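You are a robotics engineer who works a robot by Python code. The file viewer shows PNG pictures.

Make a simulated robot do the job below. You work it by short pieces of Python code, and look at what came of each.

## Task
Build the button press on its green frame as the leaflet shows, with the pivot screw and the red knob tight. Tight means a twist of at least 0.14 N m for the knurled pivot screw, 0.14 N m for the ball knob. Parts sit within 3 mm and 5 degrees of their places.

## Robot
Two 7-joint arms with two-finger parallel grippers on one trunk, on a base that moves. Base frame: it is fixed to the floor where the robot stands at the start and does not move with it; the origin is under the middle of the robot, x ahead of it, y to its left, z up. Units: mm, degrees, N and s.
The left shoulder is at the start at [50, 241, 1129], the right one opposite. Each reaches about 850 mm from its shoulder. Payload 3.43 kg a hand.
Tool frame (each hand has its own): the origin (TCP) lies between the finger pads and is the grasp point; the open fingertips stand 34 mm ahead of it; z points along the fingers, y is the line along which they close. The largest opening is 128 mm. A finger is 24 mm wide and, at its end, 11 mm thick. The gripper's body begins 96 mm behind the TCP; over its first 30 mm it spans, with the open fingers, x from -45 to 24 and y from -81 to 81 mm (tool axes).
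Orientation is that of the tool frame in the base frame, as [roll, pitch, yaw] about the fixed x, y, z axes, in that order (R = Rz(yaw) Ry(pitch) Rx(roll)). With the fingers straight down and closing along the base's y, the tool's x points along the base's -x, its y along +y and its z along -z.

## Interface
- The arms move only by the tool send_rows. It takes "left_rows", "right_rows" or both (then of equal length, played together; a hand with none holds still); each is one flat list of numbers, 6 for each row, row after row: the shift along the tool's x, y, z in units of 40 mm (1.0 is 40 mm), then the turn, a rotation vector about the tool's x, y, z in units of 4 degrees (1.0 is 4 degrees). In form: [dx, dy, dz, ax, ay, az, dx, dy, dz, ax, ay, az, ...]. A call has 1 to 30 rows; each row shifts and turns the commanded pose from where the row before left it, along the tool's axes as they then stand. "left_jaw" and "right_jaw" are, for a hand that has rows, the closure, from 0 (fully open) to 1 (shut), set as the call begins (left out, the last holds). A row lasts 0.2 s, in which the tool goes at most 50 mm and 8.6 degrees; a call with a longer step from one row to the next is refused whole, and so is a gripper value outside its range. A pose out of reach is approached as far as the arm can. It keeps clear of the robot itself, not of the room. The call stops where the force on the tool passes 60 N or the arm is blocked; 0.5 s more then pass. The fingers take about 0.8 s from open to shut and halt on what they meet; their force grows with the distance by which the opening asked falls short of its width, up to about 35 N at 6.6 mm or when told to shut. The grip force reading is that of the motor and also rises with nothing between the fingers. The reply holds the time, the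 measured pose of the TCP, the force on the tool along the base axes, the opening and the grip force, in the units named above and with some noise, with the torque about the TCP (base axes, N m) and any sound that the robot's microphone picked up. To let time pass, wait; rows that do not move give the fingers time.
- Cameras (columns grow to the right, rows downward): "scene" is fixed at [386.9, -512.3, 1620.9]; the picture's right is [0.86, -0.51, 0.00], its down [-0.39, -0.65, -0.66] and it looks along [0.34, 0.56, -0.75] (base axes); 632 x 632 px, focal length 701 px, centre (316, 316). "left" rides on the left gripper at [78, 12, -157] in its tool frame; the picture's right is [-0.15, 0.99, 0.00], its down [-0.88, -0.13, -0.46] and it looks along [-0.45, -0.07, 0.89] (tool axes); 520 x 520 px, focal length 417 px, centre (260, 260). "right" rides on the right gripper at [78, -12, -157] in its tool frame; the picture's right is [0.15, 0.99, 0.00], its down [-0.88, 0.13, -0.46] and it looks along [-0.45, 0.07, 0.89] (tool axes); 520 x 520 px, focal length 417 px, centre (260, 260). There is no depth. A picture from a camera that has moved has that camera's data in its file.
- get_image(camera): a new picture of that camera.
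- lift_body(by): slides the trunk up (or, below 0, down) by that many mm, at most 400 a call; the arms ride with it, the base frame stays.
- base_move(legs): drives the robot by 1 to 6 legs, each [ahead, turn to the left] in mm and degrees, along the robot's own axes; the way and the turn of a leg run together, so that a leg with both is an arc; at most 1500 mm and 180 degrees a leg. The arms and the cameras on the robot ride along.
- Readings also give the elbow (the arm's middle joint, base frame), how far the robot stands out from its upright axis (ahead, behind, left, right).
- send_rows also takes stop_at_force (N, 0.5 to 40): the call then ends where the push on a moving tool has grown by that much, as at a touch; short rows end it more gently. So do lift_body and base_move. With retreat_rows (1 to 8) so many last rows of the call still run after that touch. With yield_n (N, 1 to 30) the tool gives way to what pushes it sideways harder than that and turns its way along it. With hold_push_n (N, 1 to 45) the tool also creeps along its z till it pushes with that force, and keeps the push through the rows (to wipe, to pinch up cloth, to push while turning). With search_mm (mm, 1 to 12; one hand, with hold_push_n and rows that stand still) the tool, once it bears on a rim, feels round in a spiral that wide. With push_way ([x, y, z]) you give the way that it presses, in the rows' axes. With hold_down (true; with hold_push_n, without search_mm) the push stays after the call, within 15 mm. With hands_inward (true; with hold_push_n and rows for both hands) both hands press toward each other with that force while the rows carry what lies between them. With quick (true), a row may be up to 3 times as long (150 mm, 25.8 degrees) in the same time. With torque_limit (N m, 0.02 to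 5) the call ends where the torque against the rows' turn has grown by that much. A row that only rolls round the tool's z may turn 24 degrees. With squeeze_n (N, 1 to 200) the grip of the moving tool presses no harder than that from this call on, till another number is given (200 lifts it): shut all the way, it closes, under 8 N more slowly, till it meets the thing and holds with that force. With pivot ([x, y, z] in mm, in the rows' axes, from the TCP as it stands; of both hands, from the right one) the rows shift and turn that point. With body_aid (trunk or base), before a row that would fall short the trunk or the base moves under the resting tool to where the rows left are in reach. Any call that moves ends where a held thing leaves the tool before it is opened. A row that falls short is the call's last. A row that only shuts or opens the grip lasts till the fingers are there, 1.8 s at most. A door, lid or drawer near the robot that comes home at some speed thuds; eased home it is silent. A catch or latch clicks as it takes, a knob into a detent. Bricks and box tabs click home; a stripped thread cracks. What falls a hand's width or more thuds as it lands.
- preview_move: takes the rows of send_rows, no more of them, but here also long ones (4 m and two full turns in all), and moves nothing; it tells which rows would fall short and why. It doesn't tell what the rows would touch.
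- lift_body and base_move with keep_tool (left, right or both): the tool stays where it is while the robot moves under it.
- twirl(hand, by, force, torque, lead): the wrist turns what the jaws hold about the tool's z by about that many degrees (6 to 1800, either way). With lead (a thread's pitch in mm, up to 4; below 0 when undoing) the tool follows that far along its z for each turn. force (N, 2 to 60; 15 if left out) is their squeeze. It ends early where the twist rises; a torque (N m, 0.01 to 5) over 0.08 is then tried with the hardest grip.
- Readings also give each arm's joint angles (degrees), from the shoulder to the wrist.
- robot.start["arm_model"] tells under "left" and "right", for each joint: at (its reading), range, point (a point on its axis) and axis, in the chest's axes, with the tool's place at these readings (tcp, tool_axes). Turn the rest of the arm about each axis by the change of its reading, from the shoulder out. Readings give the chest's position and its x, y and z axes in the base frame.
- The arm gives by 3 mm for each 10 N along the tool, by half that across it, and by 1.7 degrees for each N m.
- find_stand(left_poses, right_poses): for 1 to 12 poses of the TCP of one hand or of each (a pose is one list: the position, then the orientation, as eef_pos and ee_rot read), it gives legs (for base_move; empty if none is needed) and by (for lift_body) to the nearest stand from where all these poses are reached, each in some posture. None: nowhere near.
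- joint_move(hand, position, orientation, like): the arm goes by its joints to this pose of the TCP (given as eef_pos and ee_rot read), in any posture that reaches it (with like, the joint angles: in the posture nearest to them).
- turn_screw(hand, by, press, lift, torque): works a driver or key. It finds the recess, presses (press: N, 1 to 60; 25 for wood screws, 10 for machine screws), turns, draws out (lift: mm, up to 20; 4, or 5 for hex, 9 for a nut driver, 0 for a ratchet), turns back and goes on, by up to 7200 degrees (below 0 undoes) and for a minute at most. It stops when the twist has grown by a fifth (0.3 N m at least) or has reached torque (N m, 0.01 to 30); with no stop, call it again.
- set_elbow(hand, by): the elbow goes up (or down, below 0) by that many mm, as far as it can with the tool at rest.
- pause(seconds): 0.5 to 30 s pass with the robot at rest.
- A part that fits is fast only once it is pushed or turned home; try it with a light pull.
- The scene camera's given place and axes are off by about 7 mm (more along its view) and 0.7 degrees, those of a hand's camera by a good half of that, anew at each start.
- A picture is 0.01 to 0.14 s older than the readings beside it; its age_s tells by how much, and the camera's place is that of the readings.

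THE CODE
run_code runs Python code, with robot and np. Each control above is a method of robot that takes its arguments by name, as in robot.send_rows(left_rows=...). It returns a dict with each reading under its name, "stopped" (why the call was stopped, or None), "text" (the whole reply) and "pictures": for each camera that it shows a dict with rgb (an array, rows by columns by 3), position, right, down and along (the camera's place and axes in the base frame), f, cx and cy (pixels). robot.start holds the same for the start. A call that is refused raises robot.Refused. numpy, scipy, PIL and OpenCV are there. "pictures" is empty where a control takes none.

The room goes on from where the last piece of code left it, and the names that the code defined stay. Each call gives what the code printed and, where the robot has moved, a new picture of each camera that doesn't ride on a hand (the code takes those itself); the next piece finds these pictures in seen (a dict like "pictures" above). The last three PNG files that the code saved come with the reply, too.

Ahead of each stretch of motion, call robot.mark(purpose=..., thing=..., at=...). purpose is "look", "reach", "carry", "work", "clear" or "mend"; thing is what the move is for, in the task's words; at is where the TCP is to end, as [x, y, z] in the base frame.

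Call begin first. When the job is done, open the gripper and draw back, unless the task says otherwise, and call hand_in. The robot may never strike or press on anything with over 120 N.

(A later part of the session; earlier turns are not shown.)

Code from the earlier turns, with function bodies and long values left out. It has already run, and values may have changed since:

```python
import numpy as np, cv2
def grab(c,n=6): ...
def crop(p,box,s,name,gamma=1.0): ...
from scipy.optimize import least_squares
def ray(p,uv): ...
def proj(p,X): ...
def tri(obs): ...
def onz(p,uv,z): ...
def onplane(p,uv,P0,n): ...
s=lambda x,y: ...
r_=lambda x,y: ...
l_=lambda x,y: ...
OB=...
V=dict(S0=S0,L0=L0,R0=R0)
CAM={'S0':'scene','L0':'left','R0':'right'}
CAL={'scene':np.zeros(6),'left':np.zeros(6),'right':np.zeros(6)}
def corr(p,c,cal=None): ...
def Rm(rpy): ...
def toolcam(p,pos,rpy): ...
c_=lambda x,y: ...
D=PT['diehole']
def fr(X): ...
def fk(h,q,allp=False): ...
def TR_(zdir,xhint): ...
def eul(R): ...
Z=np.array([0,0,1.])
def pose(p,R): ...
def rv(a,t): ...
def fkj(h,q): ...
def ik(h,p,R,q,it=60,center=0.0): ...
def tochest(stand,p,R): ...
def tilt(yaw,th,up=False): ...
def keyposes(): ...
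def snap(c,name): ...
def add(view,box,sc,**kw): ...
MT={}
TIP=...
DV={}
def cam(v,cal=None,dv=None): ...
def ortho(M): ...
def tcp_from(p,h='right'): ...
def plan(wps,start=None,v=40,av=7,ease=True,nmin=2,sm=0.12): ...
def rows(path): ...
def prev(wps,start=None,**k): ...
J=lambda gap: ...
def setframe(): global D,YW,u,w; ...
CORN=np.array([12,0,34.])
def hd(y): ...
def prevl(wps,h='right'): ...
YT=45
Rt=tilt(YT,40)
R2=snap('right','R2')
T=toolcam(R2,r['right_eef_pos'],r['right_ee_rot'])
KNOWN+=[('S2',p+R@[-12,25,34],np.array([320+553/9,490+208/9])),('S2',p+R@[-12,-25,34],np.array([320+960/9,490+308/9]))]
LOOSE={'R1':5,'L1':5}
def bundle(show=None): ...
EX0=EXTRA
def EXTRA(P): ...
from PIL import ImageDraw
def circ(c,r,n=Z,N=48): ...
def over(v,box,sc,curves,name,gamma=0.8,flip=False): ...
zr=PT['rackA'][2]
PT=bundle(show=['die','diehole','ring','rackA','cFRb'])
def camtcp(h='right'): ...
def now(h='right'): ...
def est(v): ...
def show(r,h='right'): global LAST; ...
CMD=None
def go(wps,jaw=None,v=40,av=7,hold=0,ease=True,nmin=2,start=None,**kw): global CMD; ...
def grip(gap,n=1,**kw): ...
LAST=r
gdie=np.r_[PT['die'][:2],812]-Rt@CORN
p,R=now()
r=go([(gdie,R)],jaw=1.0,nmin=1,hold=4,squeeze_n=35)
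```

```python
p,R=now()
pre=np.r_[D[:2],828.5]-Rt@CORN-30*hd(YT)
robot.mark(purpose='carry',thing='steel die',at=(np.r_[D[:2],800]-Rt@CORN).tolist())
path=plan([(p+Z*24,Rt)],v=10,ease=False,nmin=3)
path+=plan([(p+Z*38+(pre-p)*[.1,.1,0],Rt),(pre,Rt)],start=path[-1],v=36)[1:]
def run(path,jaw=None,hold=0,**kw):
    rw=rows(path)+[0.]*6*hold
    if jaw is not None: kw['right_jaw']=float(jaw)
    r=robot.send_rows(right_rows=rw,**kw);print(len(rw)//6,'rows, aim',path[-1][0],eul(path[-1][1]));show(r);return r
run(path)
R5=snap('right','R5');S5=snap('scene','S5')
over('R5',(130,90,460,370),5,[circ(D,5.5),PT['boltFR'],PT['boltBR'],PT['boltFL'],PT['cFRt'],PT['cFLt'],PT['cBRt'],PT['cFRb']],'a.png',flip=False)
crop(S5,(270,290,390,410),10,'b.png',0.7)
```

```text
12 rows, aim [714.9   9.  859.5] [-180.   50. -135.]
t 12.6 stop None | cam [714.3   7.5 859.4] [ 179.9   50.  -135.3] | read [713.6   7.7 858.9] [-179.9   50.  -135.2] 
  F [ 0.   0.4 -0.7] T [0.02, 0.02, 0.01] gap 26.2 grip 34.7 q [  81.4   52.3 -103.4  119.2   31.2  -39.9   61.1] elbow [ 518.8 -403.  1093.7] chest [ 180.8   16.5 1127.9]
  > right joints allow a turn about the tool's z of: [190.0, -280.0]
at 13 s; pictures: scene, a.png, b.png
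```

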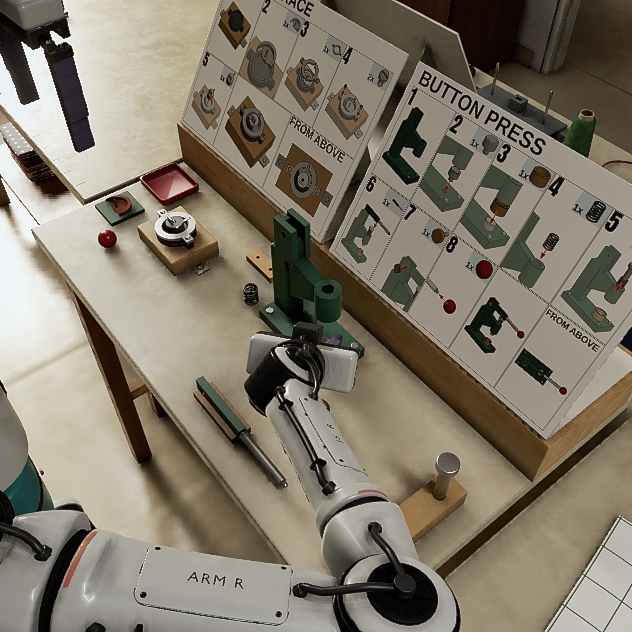

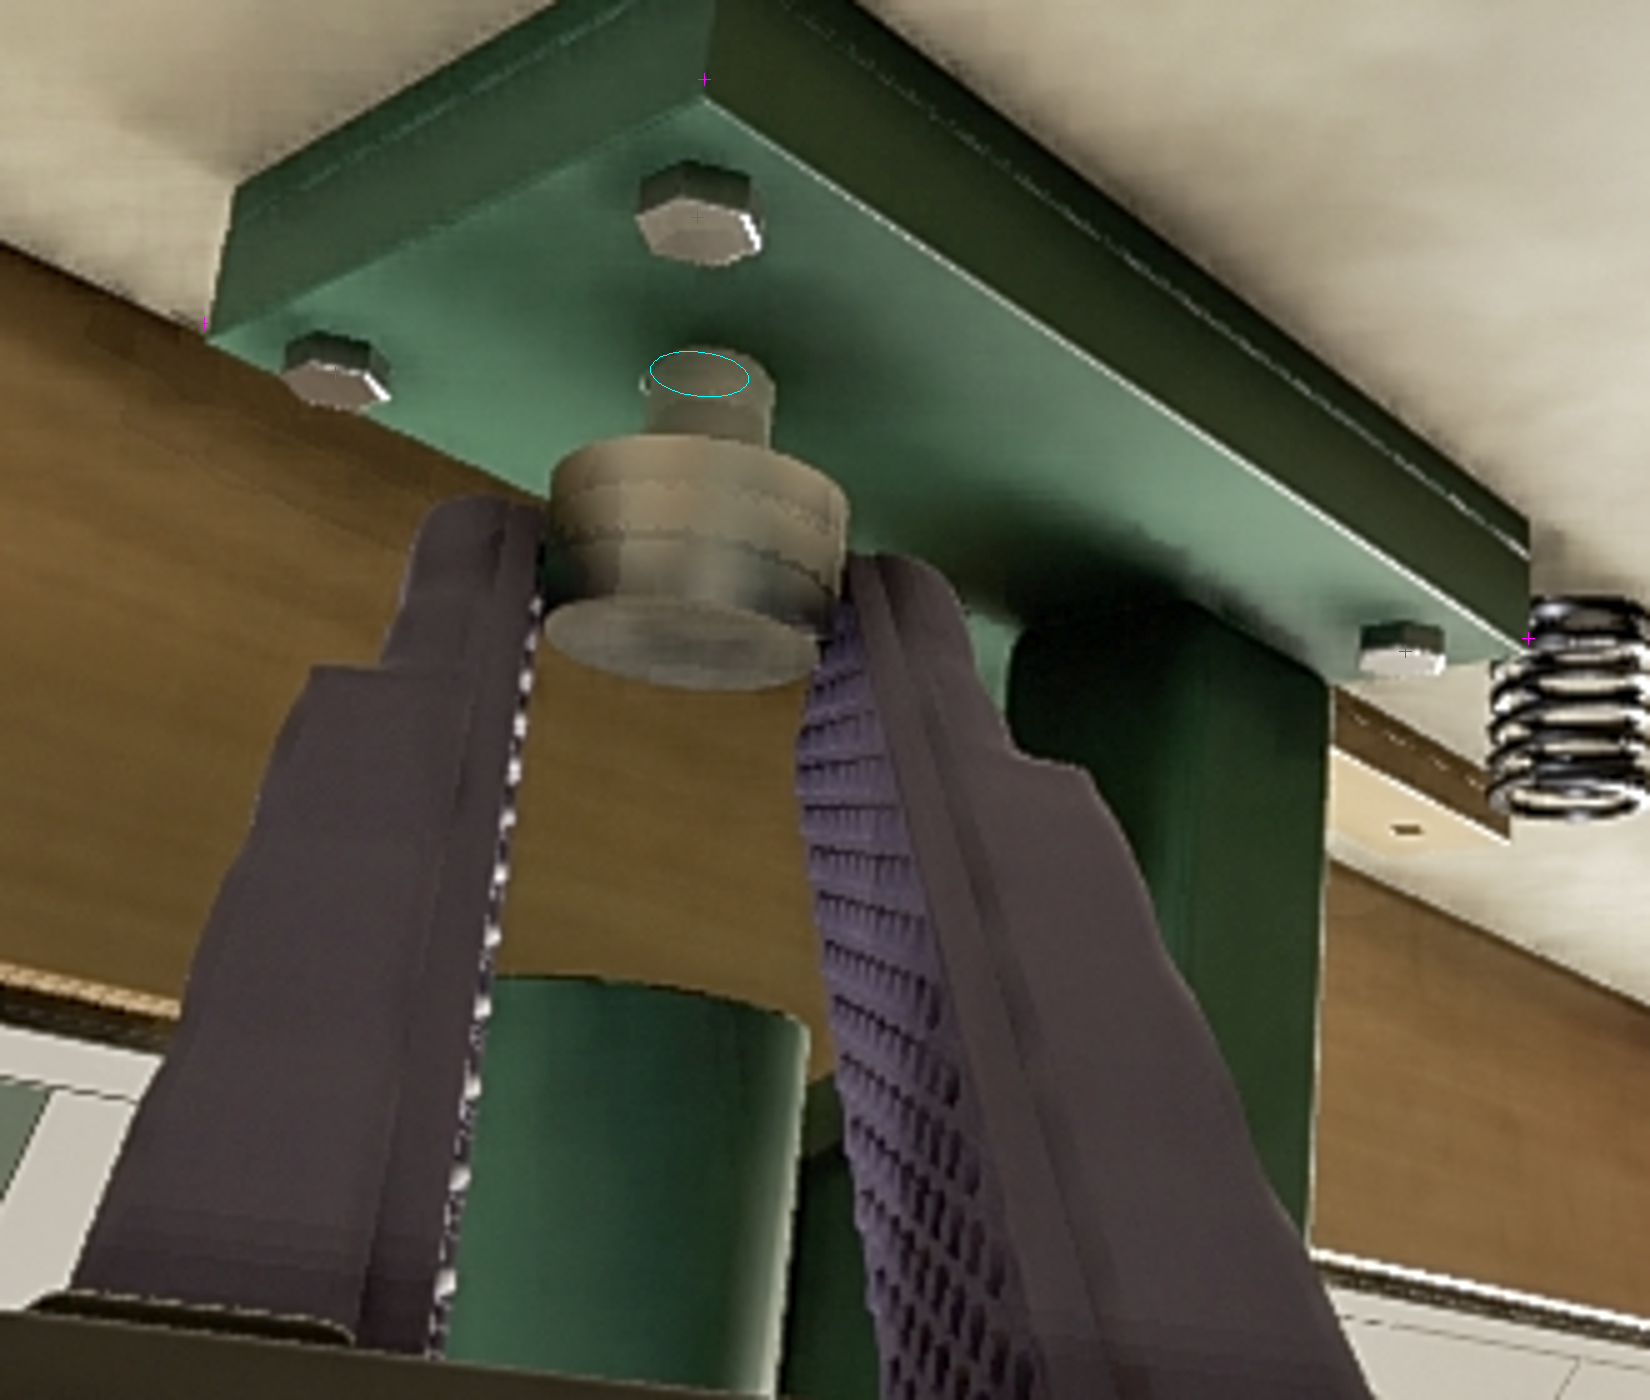

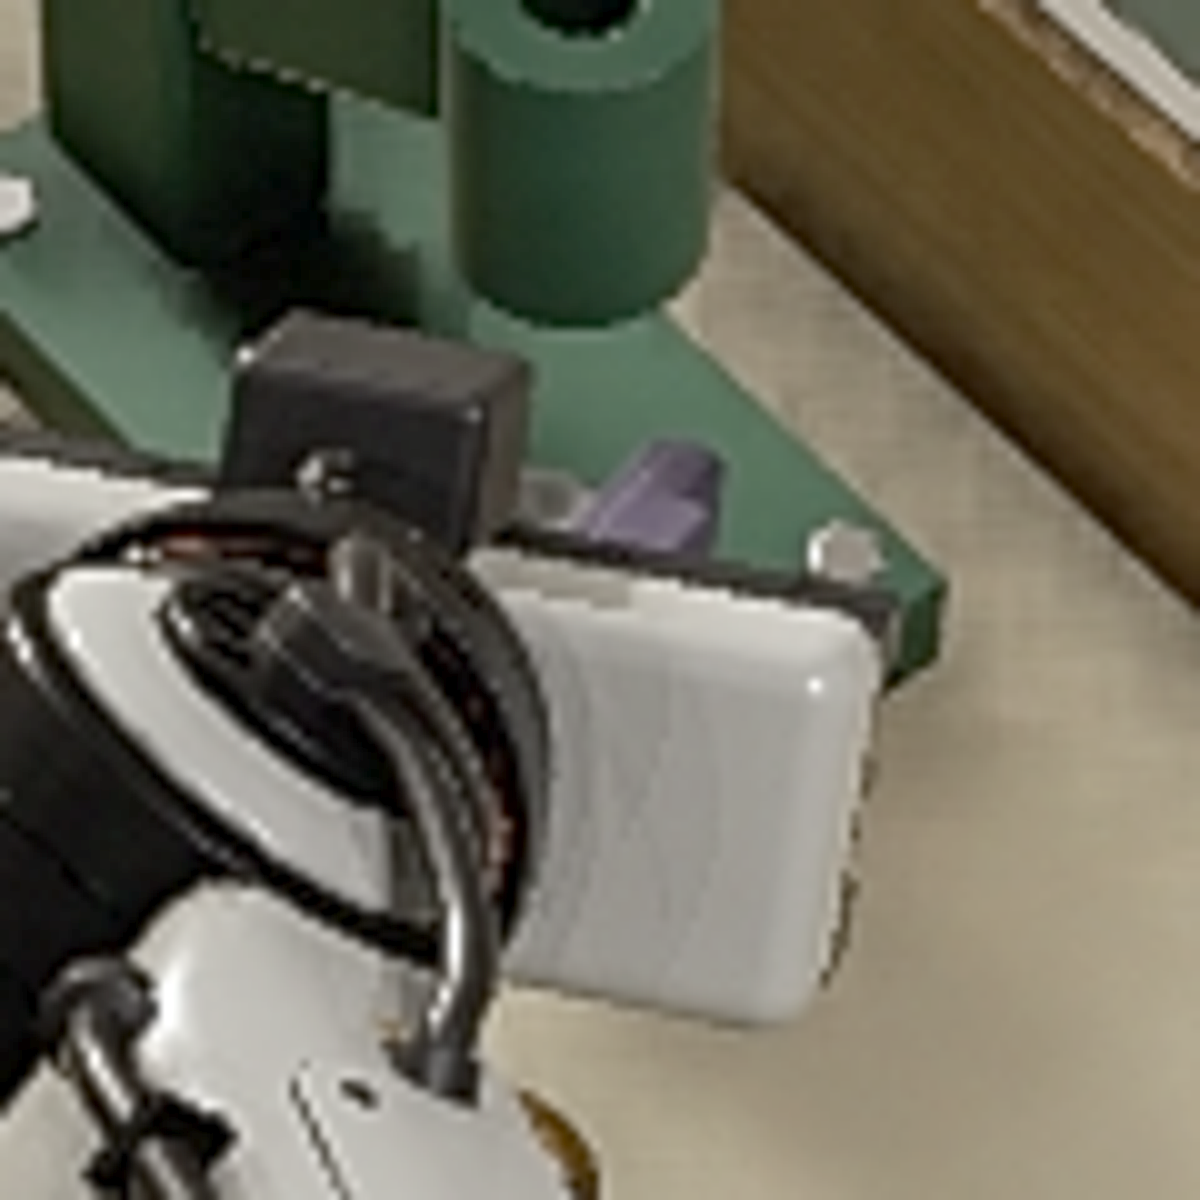

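```python
add('R5',(130,90),5,boltFR=(699,233),boltBR=(335,386),boltFL=(1402,663),cFRt=(706,97),cBRt=(208,338),cFLt=(1530,655),bh2=(1406,830))
pts=[PT[k] for k in ['rackA','rackB','rackC','rackAb','screw','ramhole','ring','cFRt','levtip','boltFR']]
over('R4',(100,30,520,330),4,pts,'a.png');over('R3',(100,30,520,330),4,pts,'b.png')
```

```text
at 13 s; pictures: a.png, b.png
```

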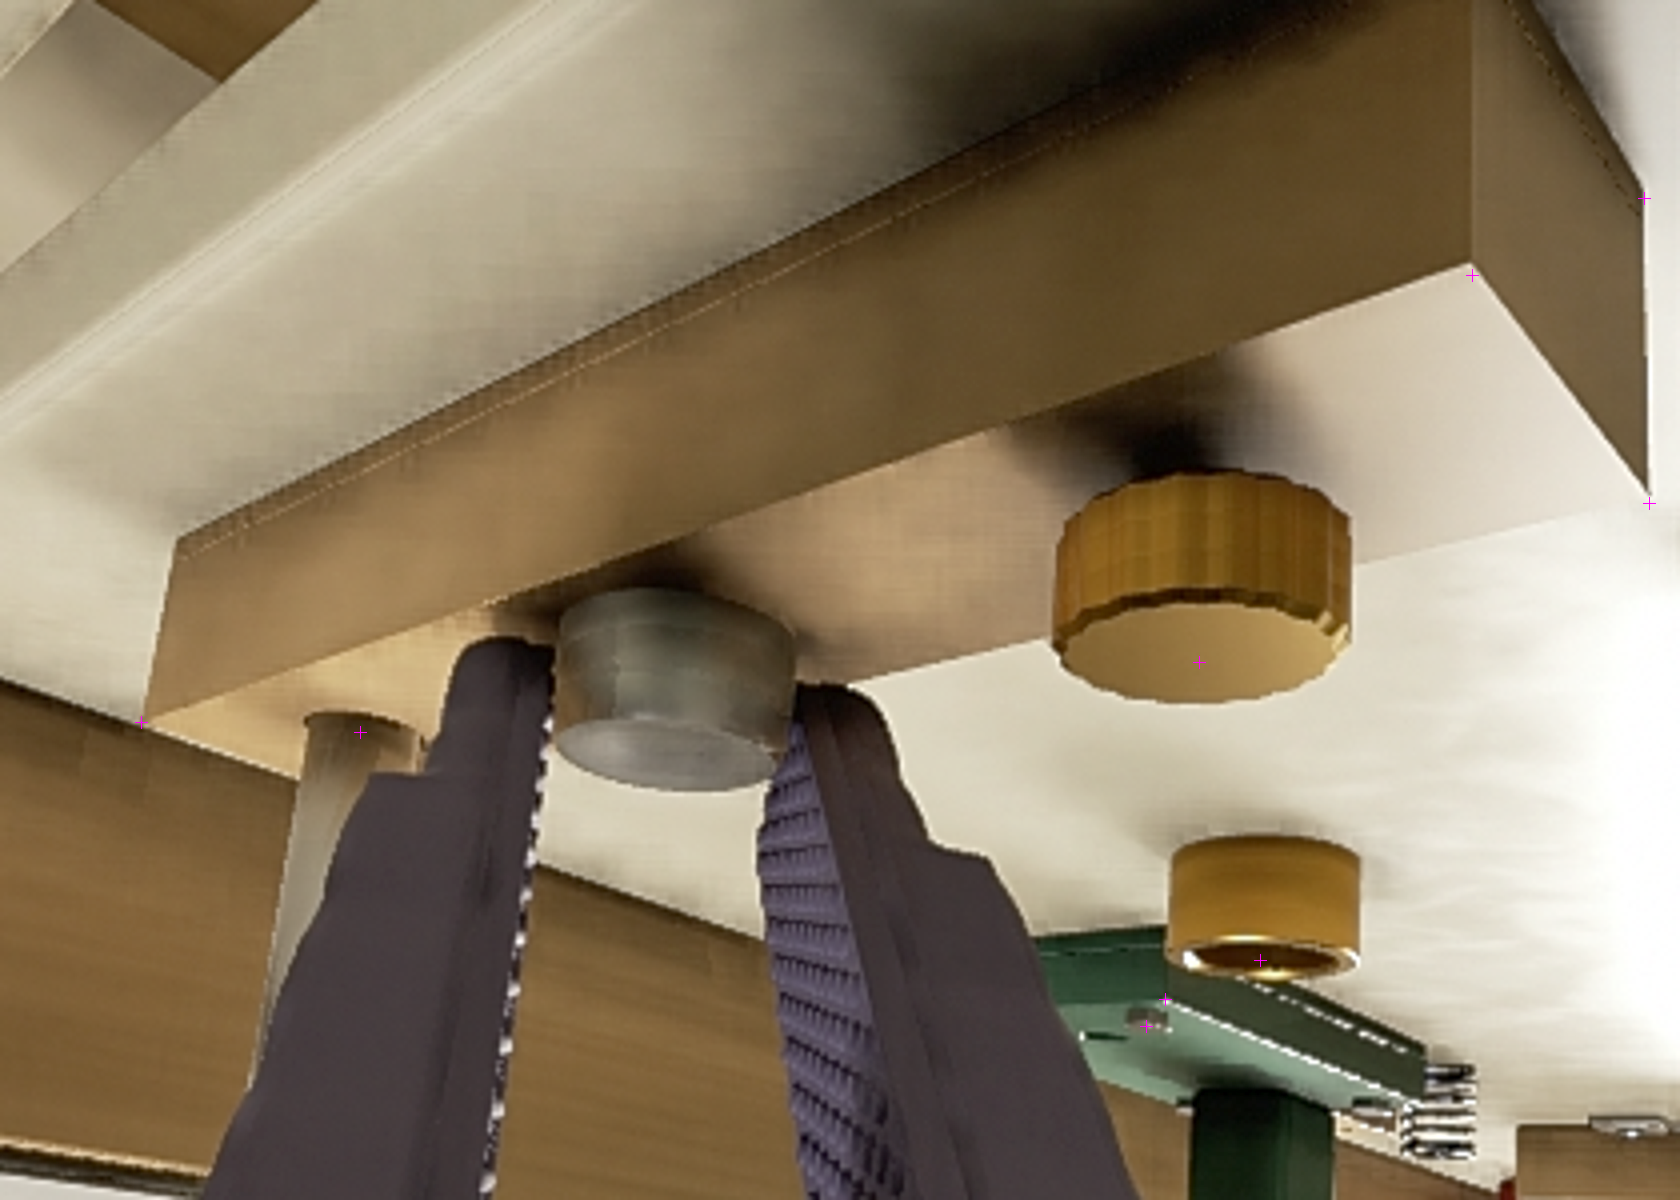

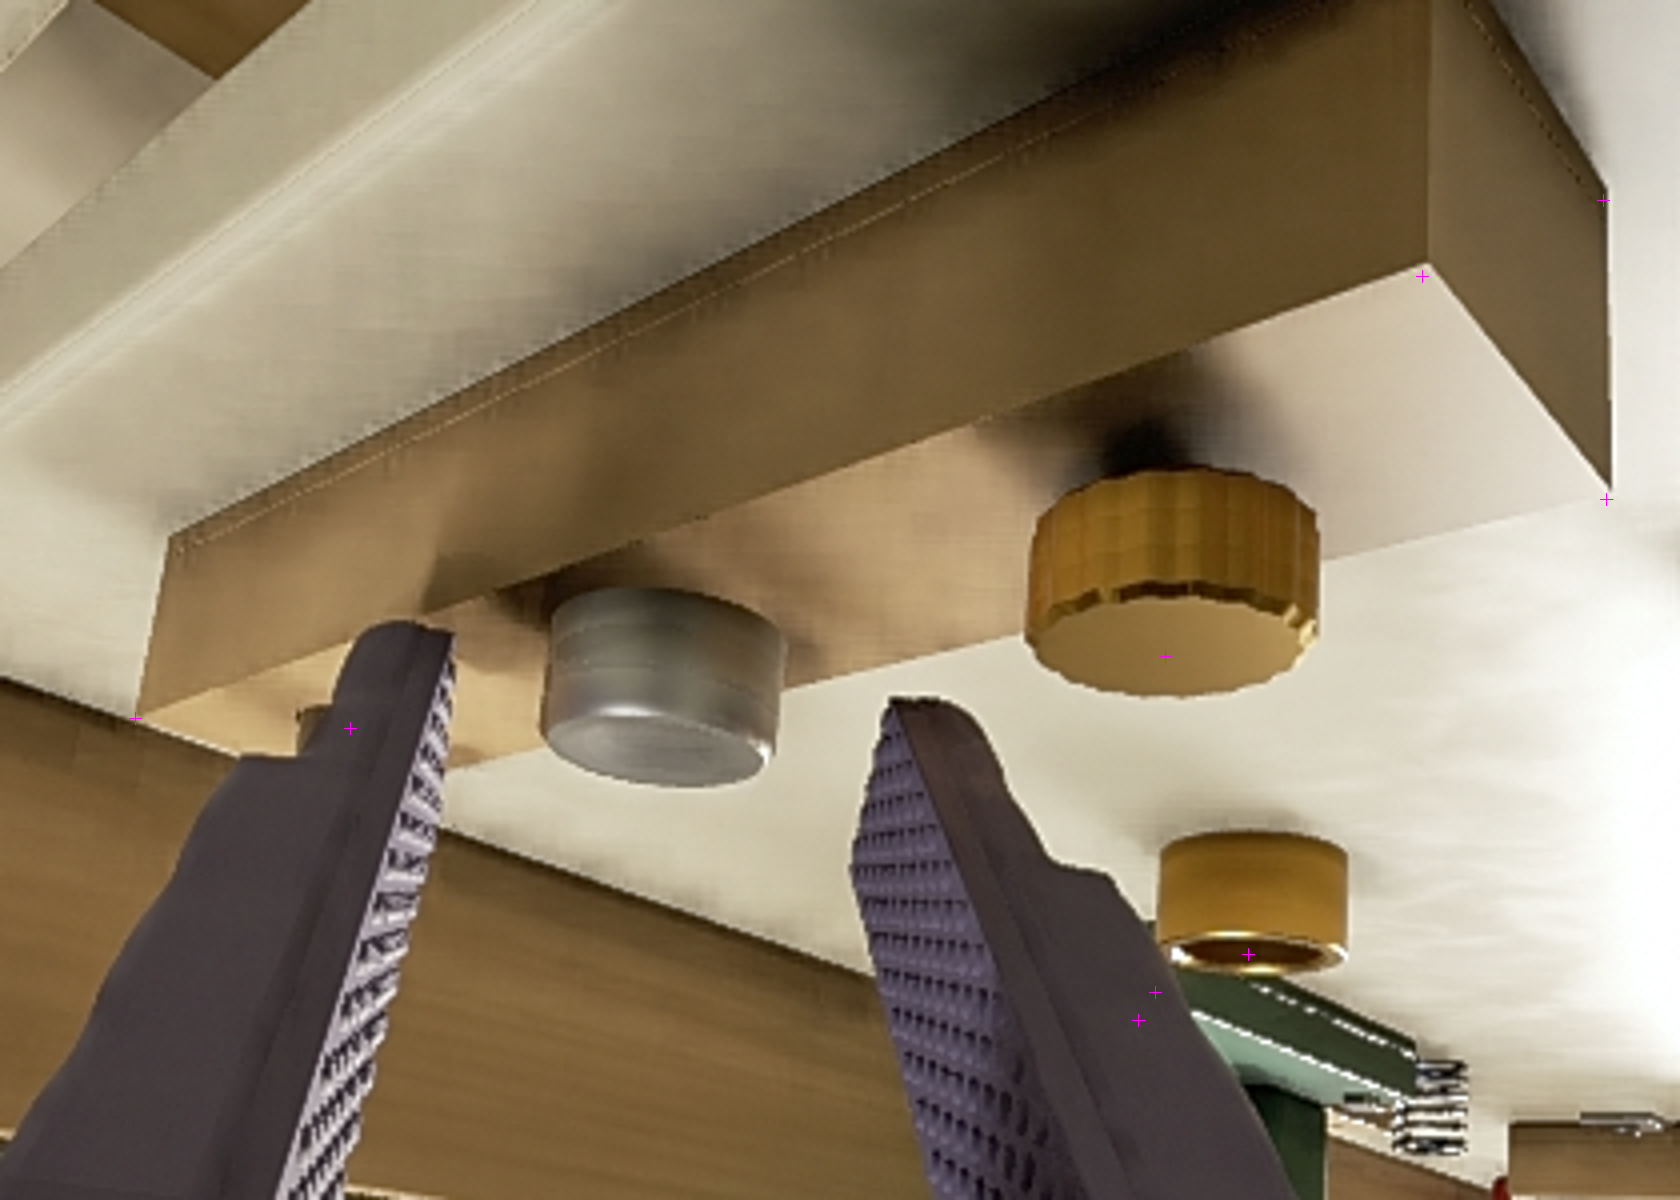

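```python
add('R4',(100,30),4,rackA=(1650,497),rackB=(1472,262),rackC=(143,723),rackAb=(1643,189),screw=(1200,652),ring=(1262,958),cFRt=(1166,1001),boltFR=(1147,1025),diehole=(1103,1036))
add('R3',(100,30),4,rackA=(1612,492),rackB=(1427,262),rackC=(135,718),rackAb=(1606,187),screw=(1170,647),ring=(1251,953),die=(657,748))
for v in ['R3','R4','R5']:LOOSE[v]=3.5
PT=bundle(show=['die','diehole','ring','rackA','cFRb','cFRt','screw','boltFR','head','piv','spring']);setframe()
for v in ['R2','R3','R4','R5']: print(v,est(v)[0],eul(est(v)[1]))
TC=corr(MT['right'],'right')
def w2t(v,X): p,R=est(v);return (np.array(X)-p)@R
def t2w(v,X): p,R=est(v);return np.array(X)@R.T+p
dt=w2t('R4',PT['die']);print('die top in tool',dt);dt[1]=0
top=t2w('R5',dt);print('die top',top)
over('R5',(220,140,330,250),12,[circ(top,12.5),circ(top-Z*14.4,13.6),circ(top-Z*(14.4+12),5.5),circ(D,6)],'a.png',flip=True)
over('R4',(220,140,330,250),12,[circ(t2w('R4',dt),12.5),circ(t2w('R4',dt)-Z*14.4,13.6)],'b.png',flip=True)
```

```text
scene [2.6, -0.18, 12.13, 0.1, 0.41, 0.4]
left [-0.86, -2.46, 1.57, -0.11, -0.31, -0.01]
right [-2.48, 2.07, 6.18, -0.21, 0.16, -0.24]
sd right [0.39, 0.71, 1.05, 0.11, 0.09, 0.08] tip [-0.4  0.1 -0.8] cost 150.4 386 known [array([0.9, 0.1]), array([-0.4, -0.9])]
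R2 [-0.02, -0.32, -0.16, -0.14, 0.1, -0.02]
R3 [-0.1, 0.51, 0.44, 0.02, 0.01, 0.03]
R4 [0.03, 0.6, -0.17, 0.03, -0.0, 0.03]
R5 [0.38, -0.61, 0.18, 0.25, -0.05, -0.05]
diehole [749.1  43.5 798.1] sd [0.7 0.7 1. ] e [0.4 0.3 0.1 0.1 0.2]
boltFR [723.4  11.5 802.1] sd [0.7 0.7 1. ] e [0.3 0.1 0.4 0.3 0.6 0.2 0.2]
cFRt [713.9  -0.2 798. ] sd [0.7 0.7 1. ] e [0.4 0.3 0.8 0.2 0.1 0.7 0.1 0.5]
cFRb [714.7   0.  780.5] sd [0.8 0.7 1.1] e [0.1 0.3 0.3 0.4 0.2]
ring [674.6 -46.9 800.5] sd [0.6 0.7 1. ] e [0.4 0.1 0.1 0.3 0.1 0.2 0.2]
spring [702.  196.6 806.4] sd [0.9 0.8 1.2] e [0.2 0.7 0.5 0.  1.  0.7]
die [ 671.9 -246.9  823.8] sd [0.7 0.6 0.9] e [0.4 0.8 0.2 0.3 0.2]
screw [ 607.7 -254.   824.7] sd [0.7 0.7 0.9] e [0.7 1.2 0.4 0.3 0.2 0.2]
head [749.1  43.5 918. ] sd [0.8 0.7 1.3] e [0.3 0.3]
piv [724.2 118.  970.5] sd [1.1 1.1 1.7] e [0.1 0.2]
rackA [ 575.9 -238.8  809.9] sd [0.7 0.7 0.9] e [0.8 0.2 0.3 0.2 0.2]
R2 [ 635.8 -284.4  878.7] [ 179.9   50.1 -135.3]
R3 [ 657.1 -260.4  844.2] [-179.9   50.  -134.7]
R4 [ 660.  -260.2  843.1] [-179.9   49.9 -134.5]
R5 [714.2   7.4 858. ] [-179.9   49.7 -135.3]
die top in tool [ 3.3  0.9 26. ]
die top [726.8  19.9 838.7]
at 13 s; pictures: a.png, b.png
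```

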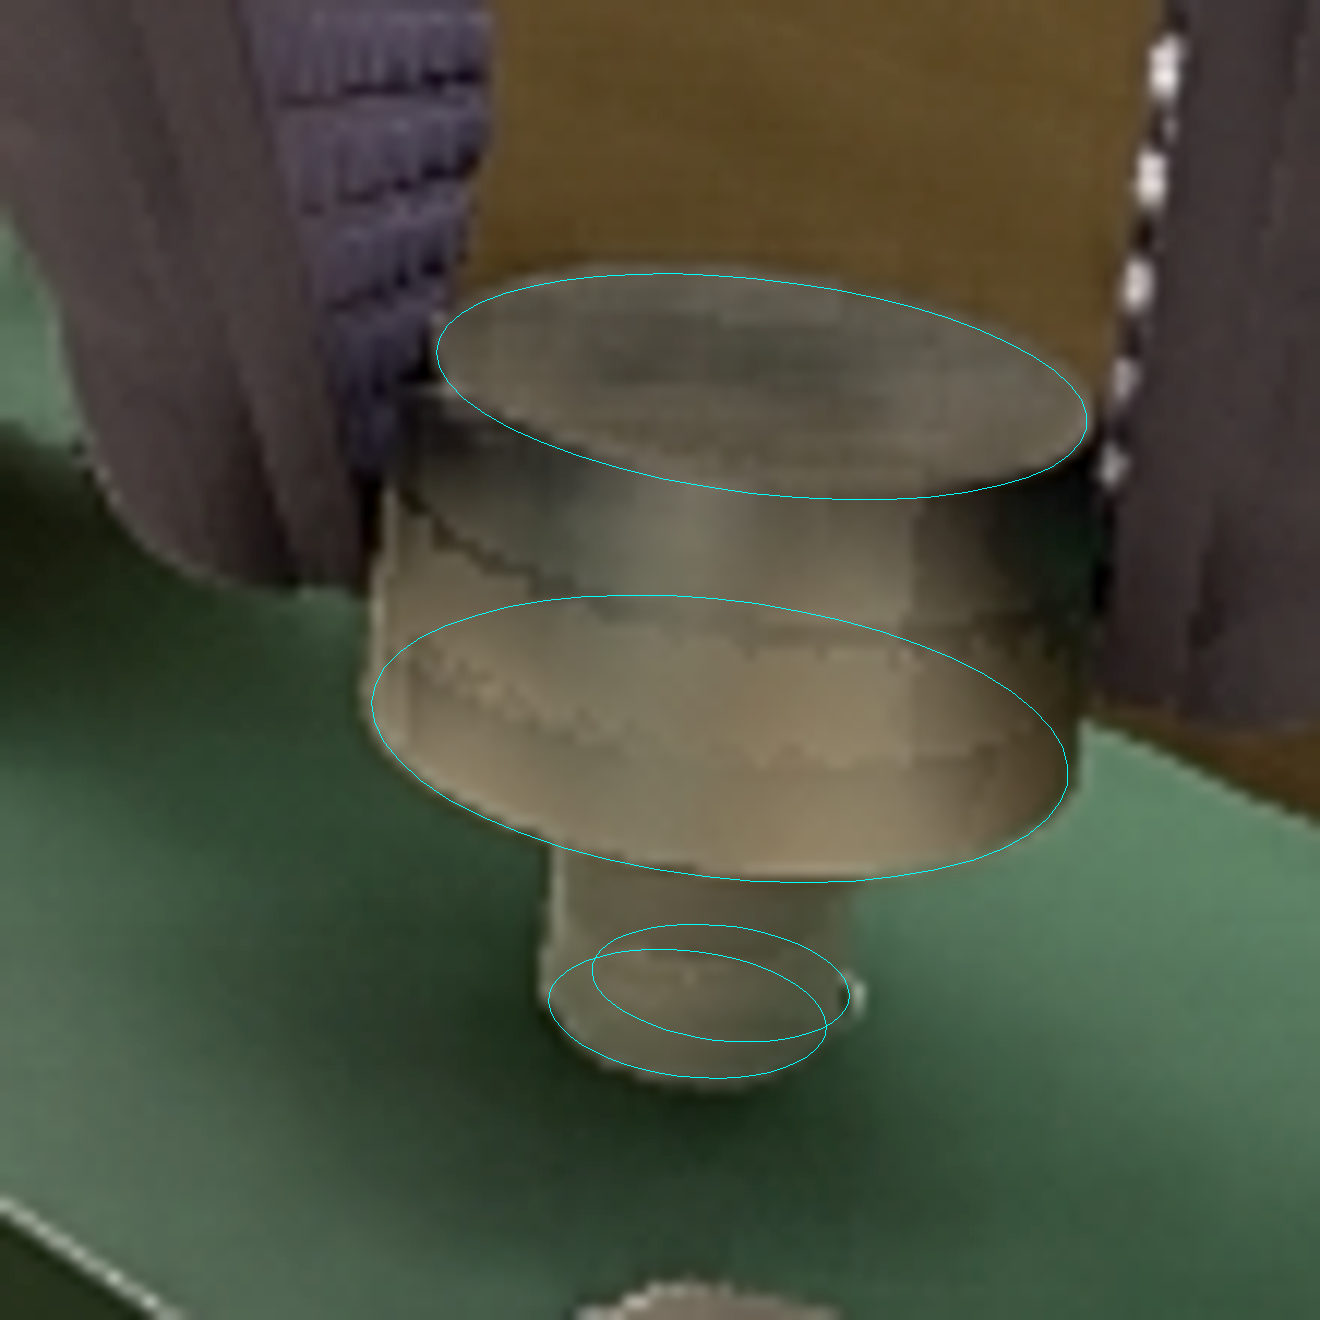

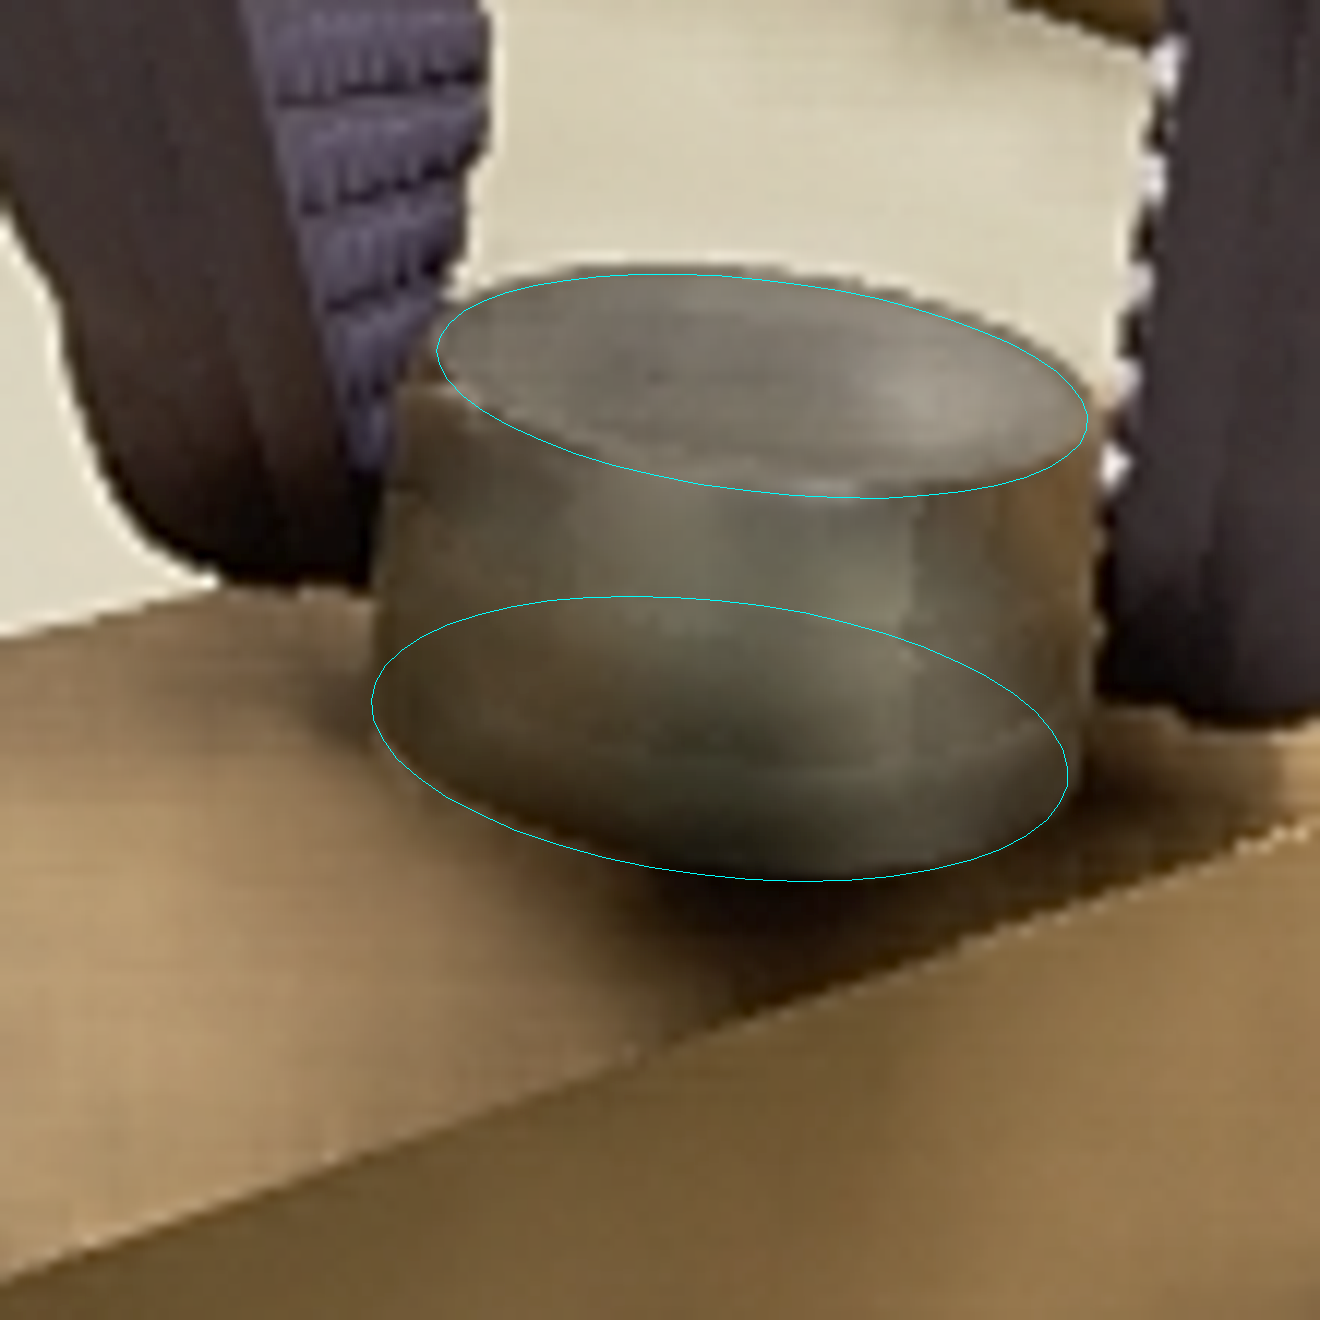

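```python
def pnp(v,obs,sp=0.8,sr=0.1,quiet=False):
    "refine the pose of view v from [(X,uv)]"
    base=corr(V[v],CAM[v]);X=np.array([o[0] for o in obs]);uv=np.array([o[1] for o in obs])
    f=lambda d:np.r_[((proj(corr(base,'d',{'d':d}),X)-uv)/0.35).ravel(),d[:3]/sp,d[3:]/sr]
    so=least_squares(f,np.zeros(6),loss='soft_l1');DV[v]=so.x
    if not quiet: print(v,'dv',so.x.round(2).tolist(),'res',np.linalg.norm(so.fun[:-6].reshape(-1,2),axis=1)*0.35,'tcp',est(v)[0],eul(est(v)[1]))
    return est(v)
def track(v0,v1,pts,win=9):
    "follow world points from the fitted view v0 into v1 by matching a warped patch"
    g0=cv2.cvtColor(V[v0]['rgb'],cv2.COLOR_RGB2GRAY).astype(np.float32);g1=cv2.cvtColor(V[v1]['rgb'],cv2.COLOR_RGB2GRAY).astype(np.float32)
    c0,c1=cam(v0),corr(V[v1],CAM[v1]);out=[];k=4;S=5
    for X in pts:
        a,b=proj(c0,X),proj(c1,X)
        if min(b.min(),a.min())<win+2 or max(b.max(),a.max())>518-win: continue
        sc=((X-c1['position'])@c1['along'])/((X-c0['position'])@c0['along'])
        def samp(g,c,n,s):
            t=np.arange(-n*k,n*k+1)/k*s;mx,my=np.meshgrid(c[0]+t-.5,c[1]+t-.5);return cv2.remap(g,mx.astype(np.float32),my.astype(np.float32),cv2.INTER_CUBIC,borderMode=cv2.BORDER_REPLICATE)
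        m=cv2.matchTemplate(samp(g1,b,win+S,1),samp(g0,a,win,sc),cv2.TM_CCOEFF_NORMED);_,mx,_,loc=cv2.minMaxLoc(m)
        if mx>0.8: out.append((X,b+np.array(loc)/k-S))
    return out
BASEPTS=lambda:[PT[k] for k in ['boltFR','boltBR','boltFL','cFRt','cBRt','cFLt','cFRb','bh2']]
snap('right','R5b');s0=pnp('R5b',track('R5','R5b',BASEPTS()))
tgt=np.r_[D[:2],D[2]+26+3]-Rt@dt
go([(tgt,Rt)],v=12,start=s0,hold=1)
snap('right','R6');pnp('R6',track('R5','R6',BASEPTS()))
top=t2w('R6',dt);print('die top',top,'hole',D)
over('R6',(130,50,510,330),4,[circ(top,12.7),circ(top-Z*26,6),circ(D,6.3)]+BASEPTS(),'a.png',flip=True)
over('R6',(230,140,320,230),14,[circ(D,6.5)],'b.png',flip=True,gamma=0.6)
```

```text
R5b dv [0.27, -0.91, 0.32, 0.19, -0.02, -0.02] res [0.2 0.1 0.2 0.2 0.1 0.  0.1 0. ] tcp [714.3   7.5 857.8] [-180.    49.8 -135.3]
aim [736.6  30.9 846.4] [-180.   50. -135.]
t 13.7 stop None | cam [738.2  31.6 847.6] [ 179.8   50.3 -134.9] | read [735.9  31.1 848. ] [ 179.7   50.4 -134.8] 
  F [-0.4  0.3 -0.8] T [0.01, 0.0, 0.0] gap 26.2 grip 35.1 q [  79.9   46.6 -102.7  111.8   31.7  -37.6   60.4] elbow [ 533.8 -374.6 1085.5] chest [ 180.7   16.4 1127.9]
  > right joints allow a turn about the tool's z of: [190.0, -290.0]
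R6 dv [1.56, -0.84, -0.4, 0.21, -0.06, 0.01] res [0.7 0.2 0.3 0.3 0.1 0.1 5.7] tcp [736.8  31.9 846.1] [ 179.8   50.1 -135. ]
die top [749.3  44.5 826.9] hole [749.1  43.5 798.1]
at 14 s; pictures: scene, a.png, b.png
```

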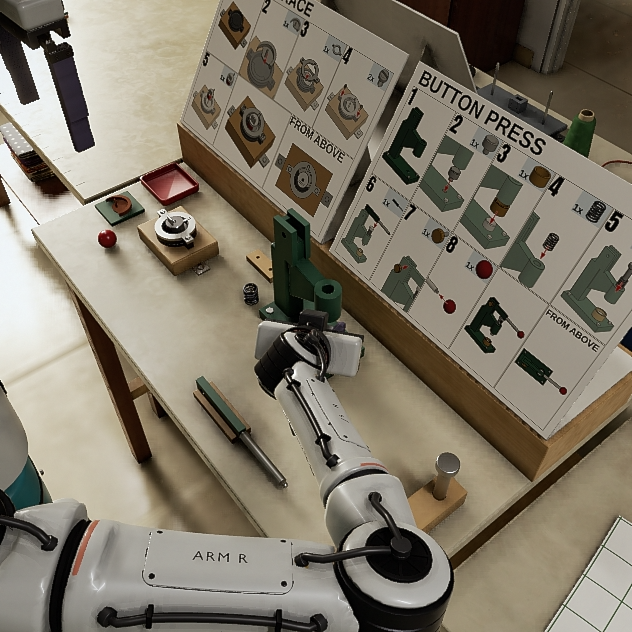

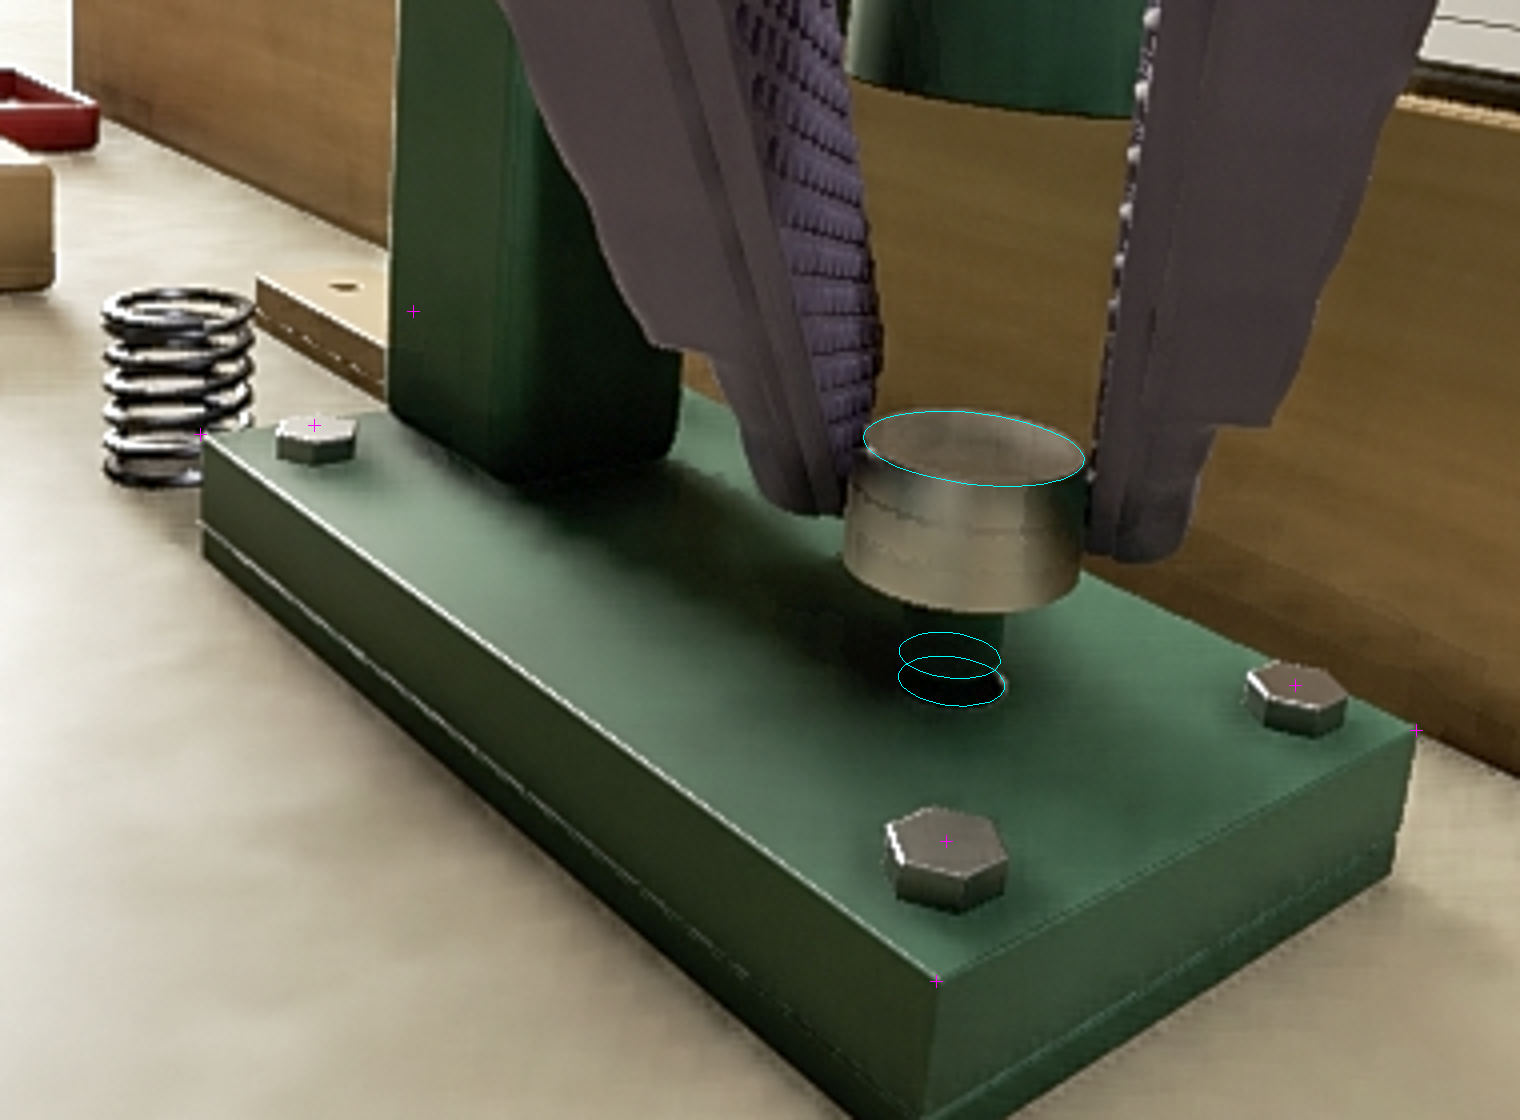

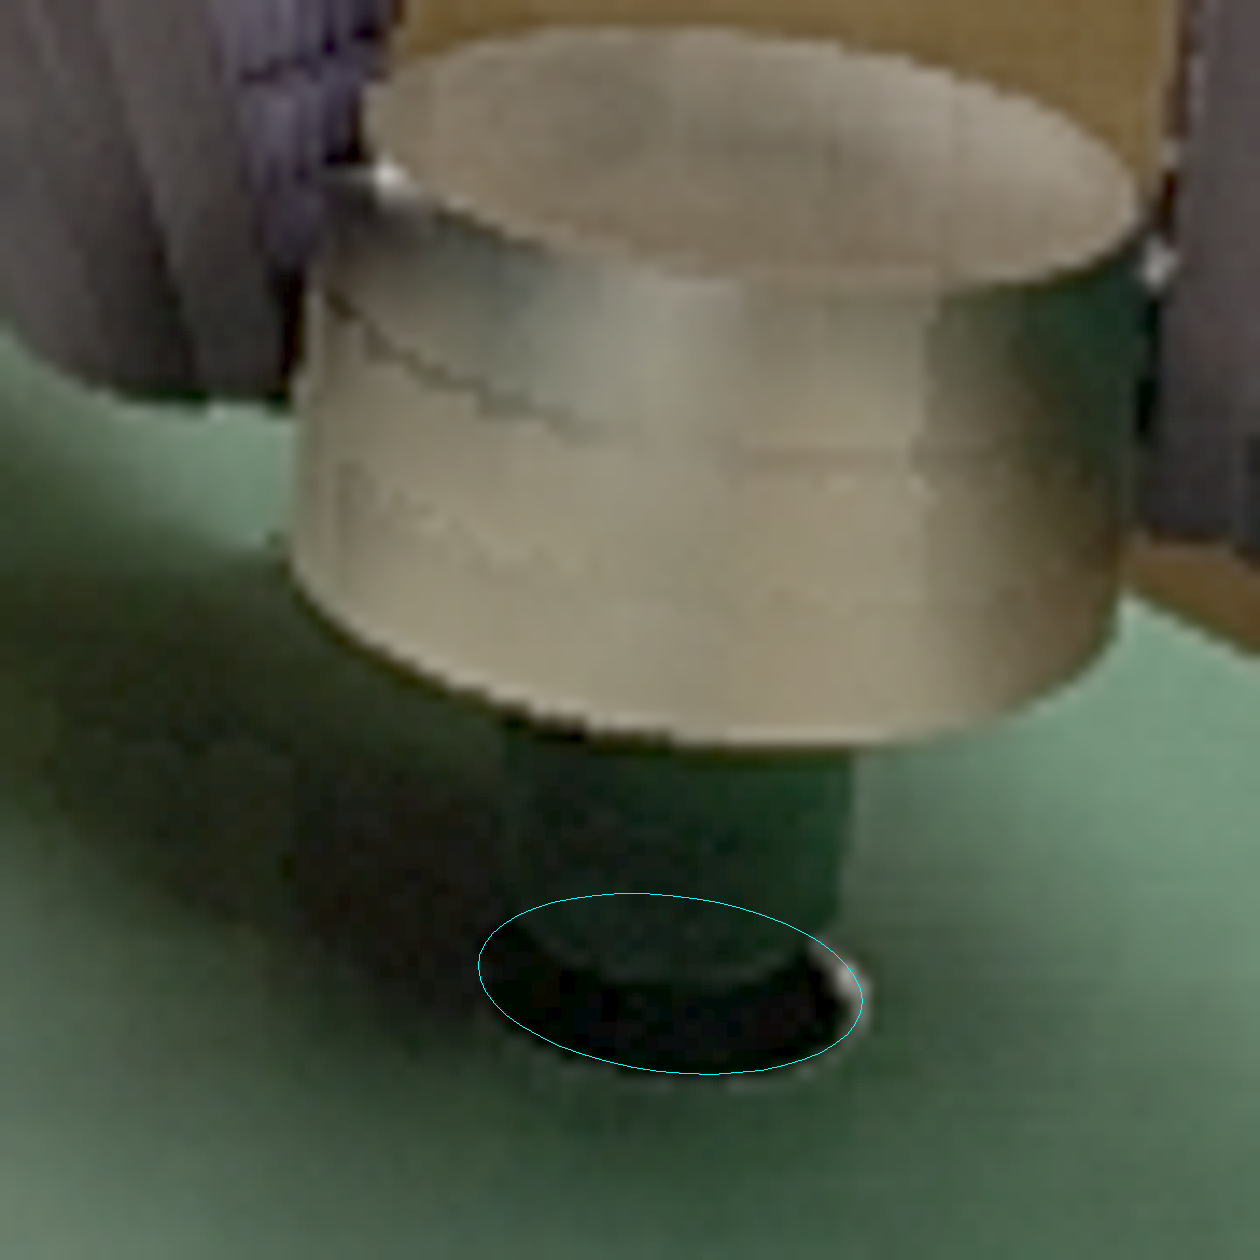

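```python
p,R=est('R6');e=np.r_[(D-top)[:2],0]*0.8
path=[(p,R),(p+e-Z*1,R)]+[(p+e-Z*z,R) for z in (3,5,8,11,13.5,15,16.5)]
run(path,stop_at_force=6)
snap('right','R7');pnp('R7',track('R6','R7',BASEPTS()[:6]))
top=t2w('R7',dt);print('die top',top,'hole',D)
over('R7',(130,50,510,330),4,[circ(top,12.7),circ(D,14)]+BASEPTS(),'a.png',flip=True)
```

```text
8 rows, aim [736.6  31.  829.6] [ 179.8   50.1 -135. ]
t 15.6 stop None | cam [736.4  31.1 832.2] [-179.9   50.4 -134.7] | read [736.4  30.6 832.9] [ 179.8   50.5 -134.8] 
  F [-0.2 -0.5  1.8] T [0.01, 0.05, 0.02] gap 26.2 grip 34.6 q [  78.2   46.  -103.6  110.4   28.2  -36.3   62.4] elbow [ 535.7 -374.4 1080.1] chest [ 179.8   18.6 1129.2]
  > right joints allow a turn about the tool's z of: [190.0, -290.0]
R7 dv [0.12, -0.19, 0.11, 0.08, -0.04, -0.09] res [1.4 0.3 0.2 3.6] tcp [736.5  31.1 831.8] [-179.7   50.3 -134.6]
die top [749.1  43.7 812.6] hole [749.1  43.5 798.1]
at 16 s; pictures: scene, a.png
```

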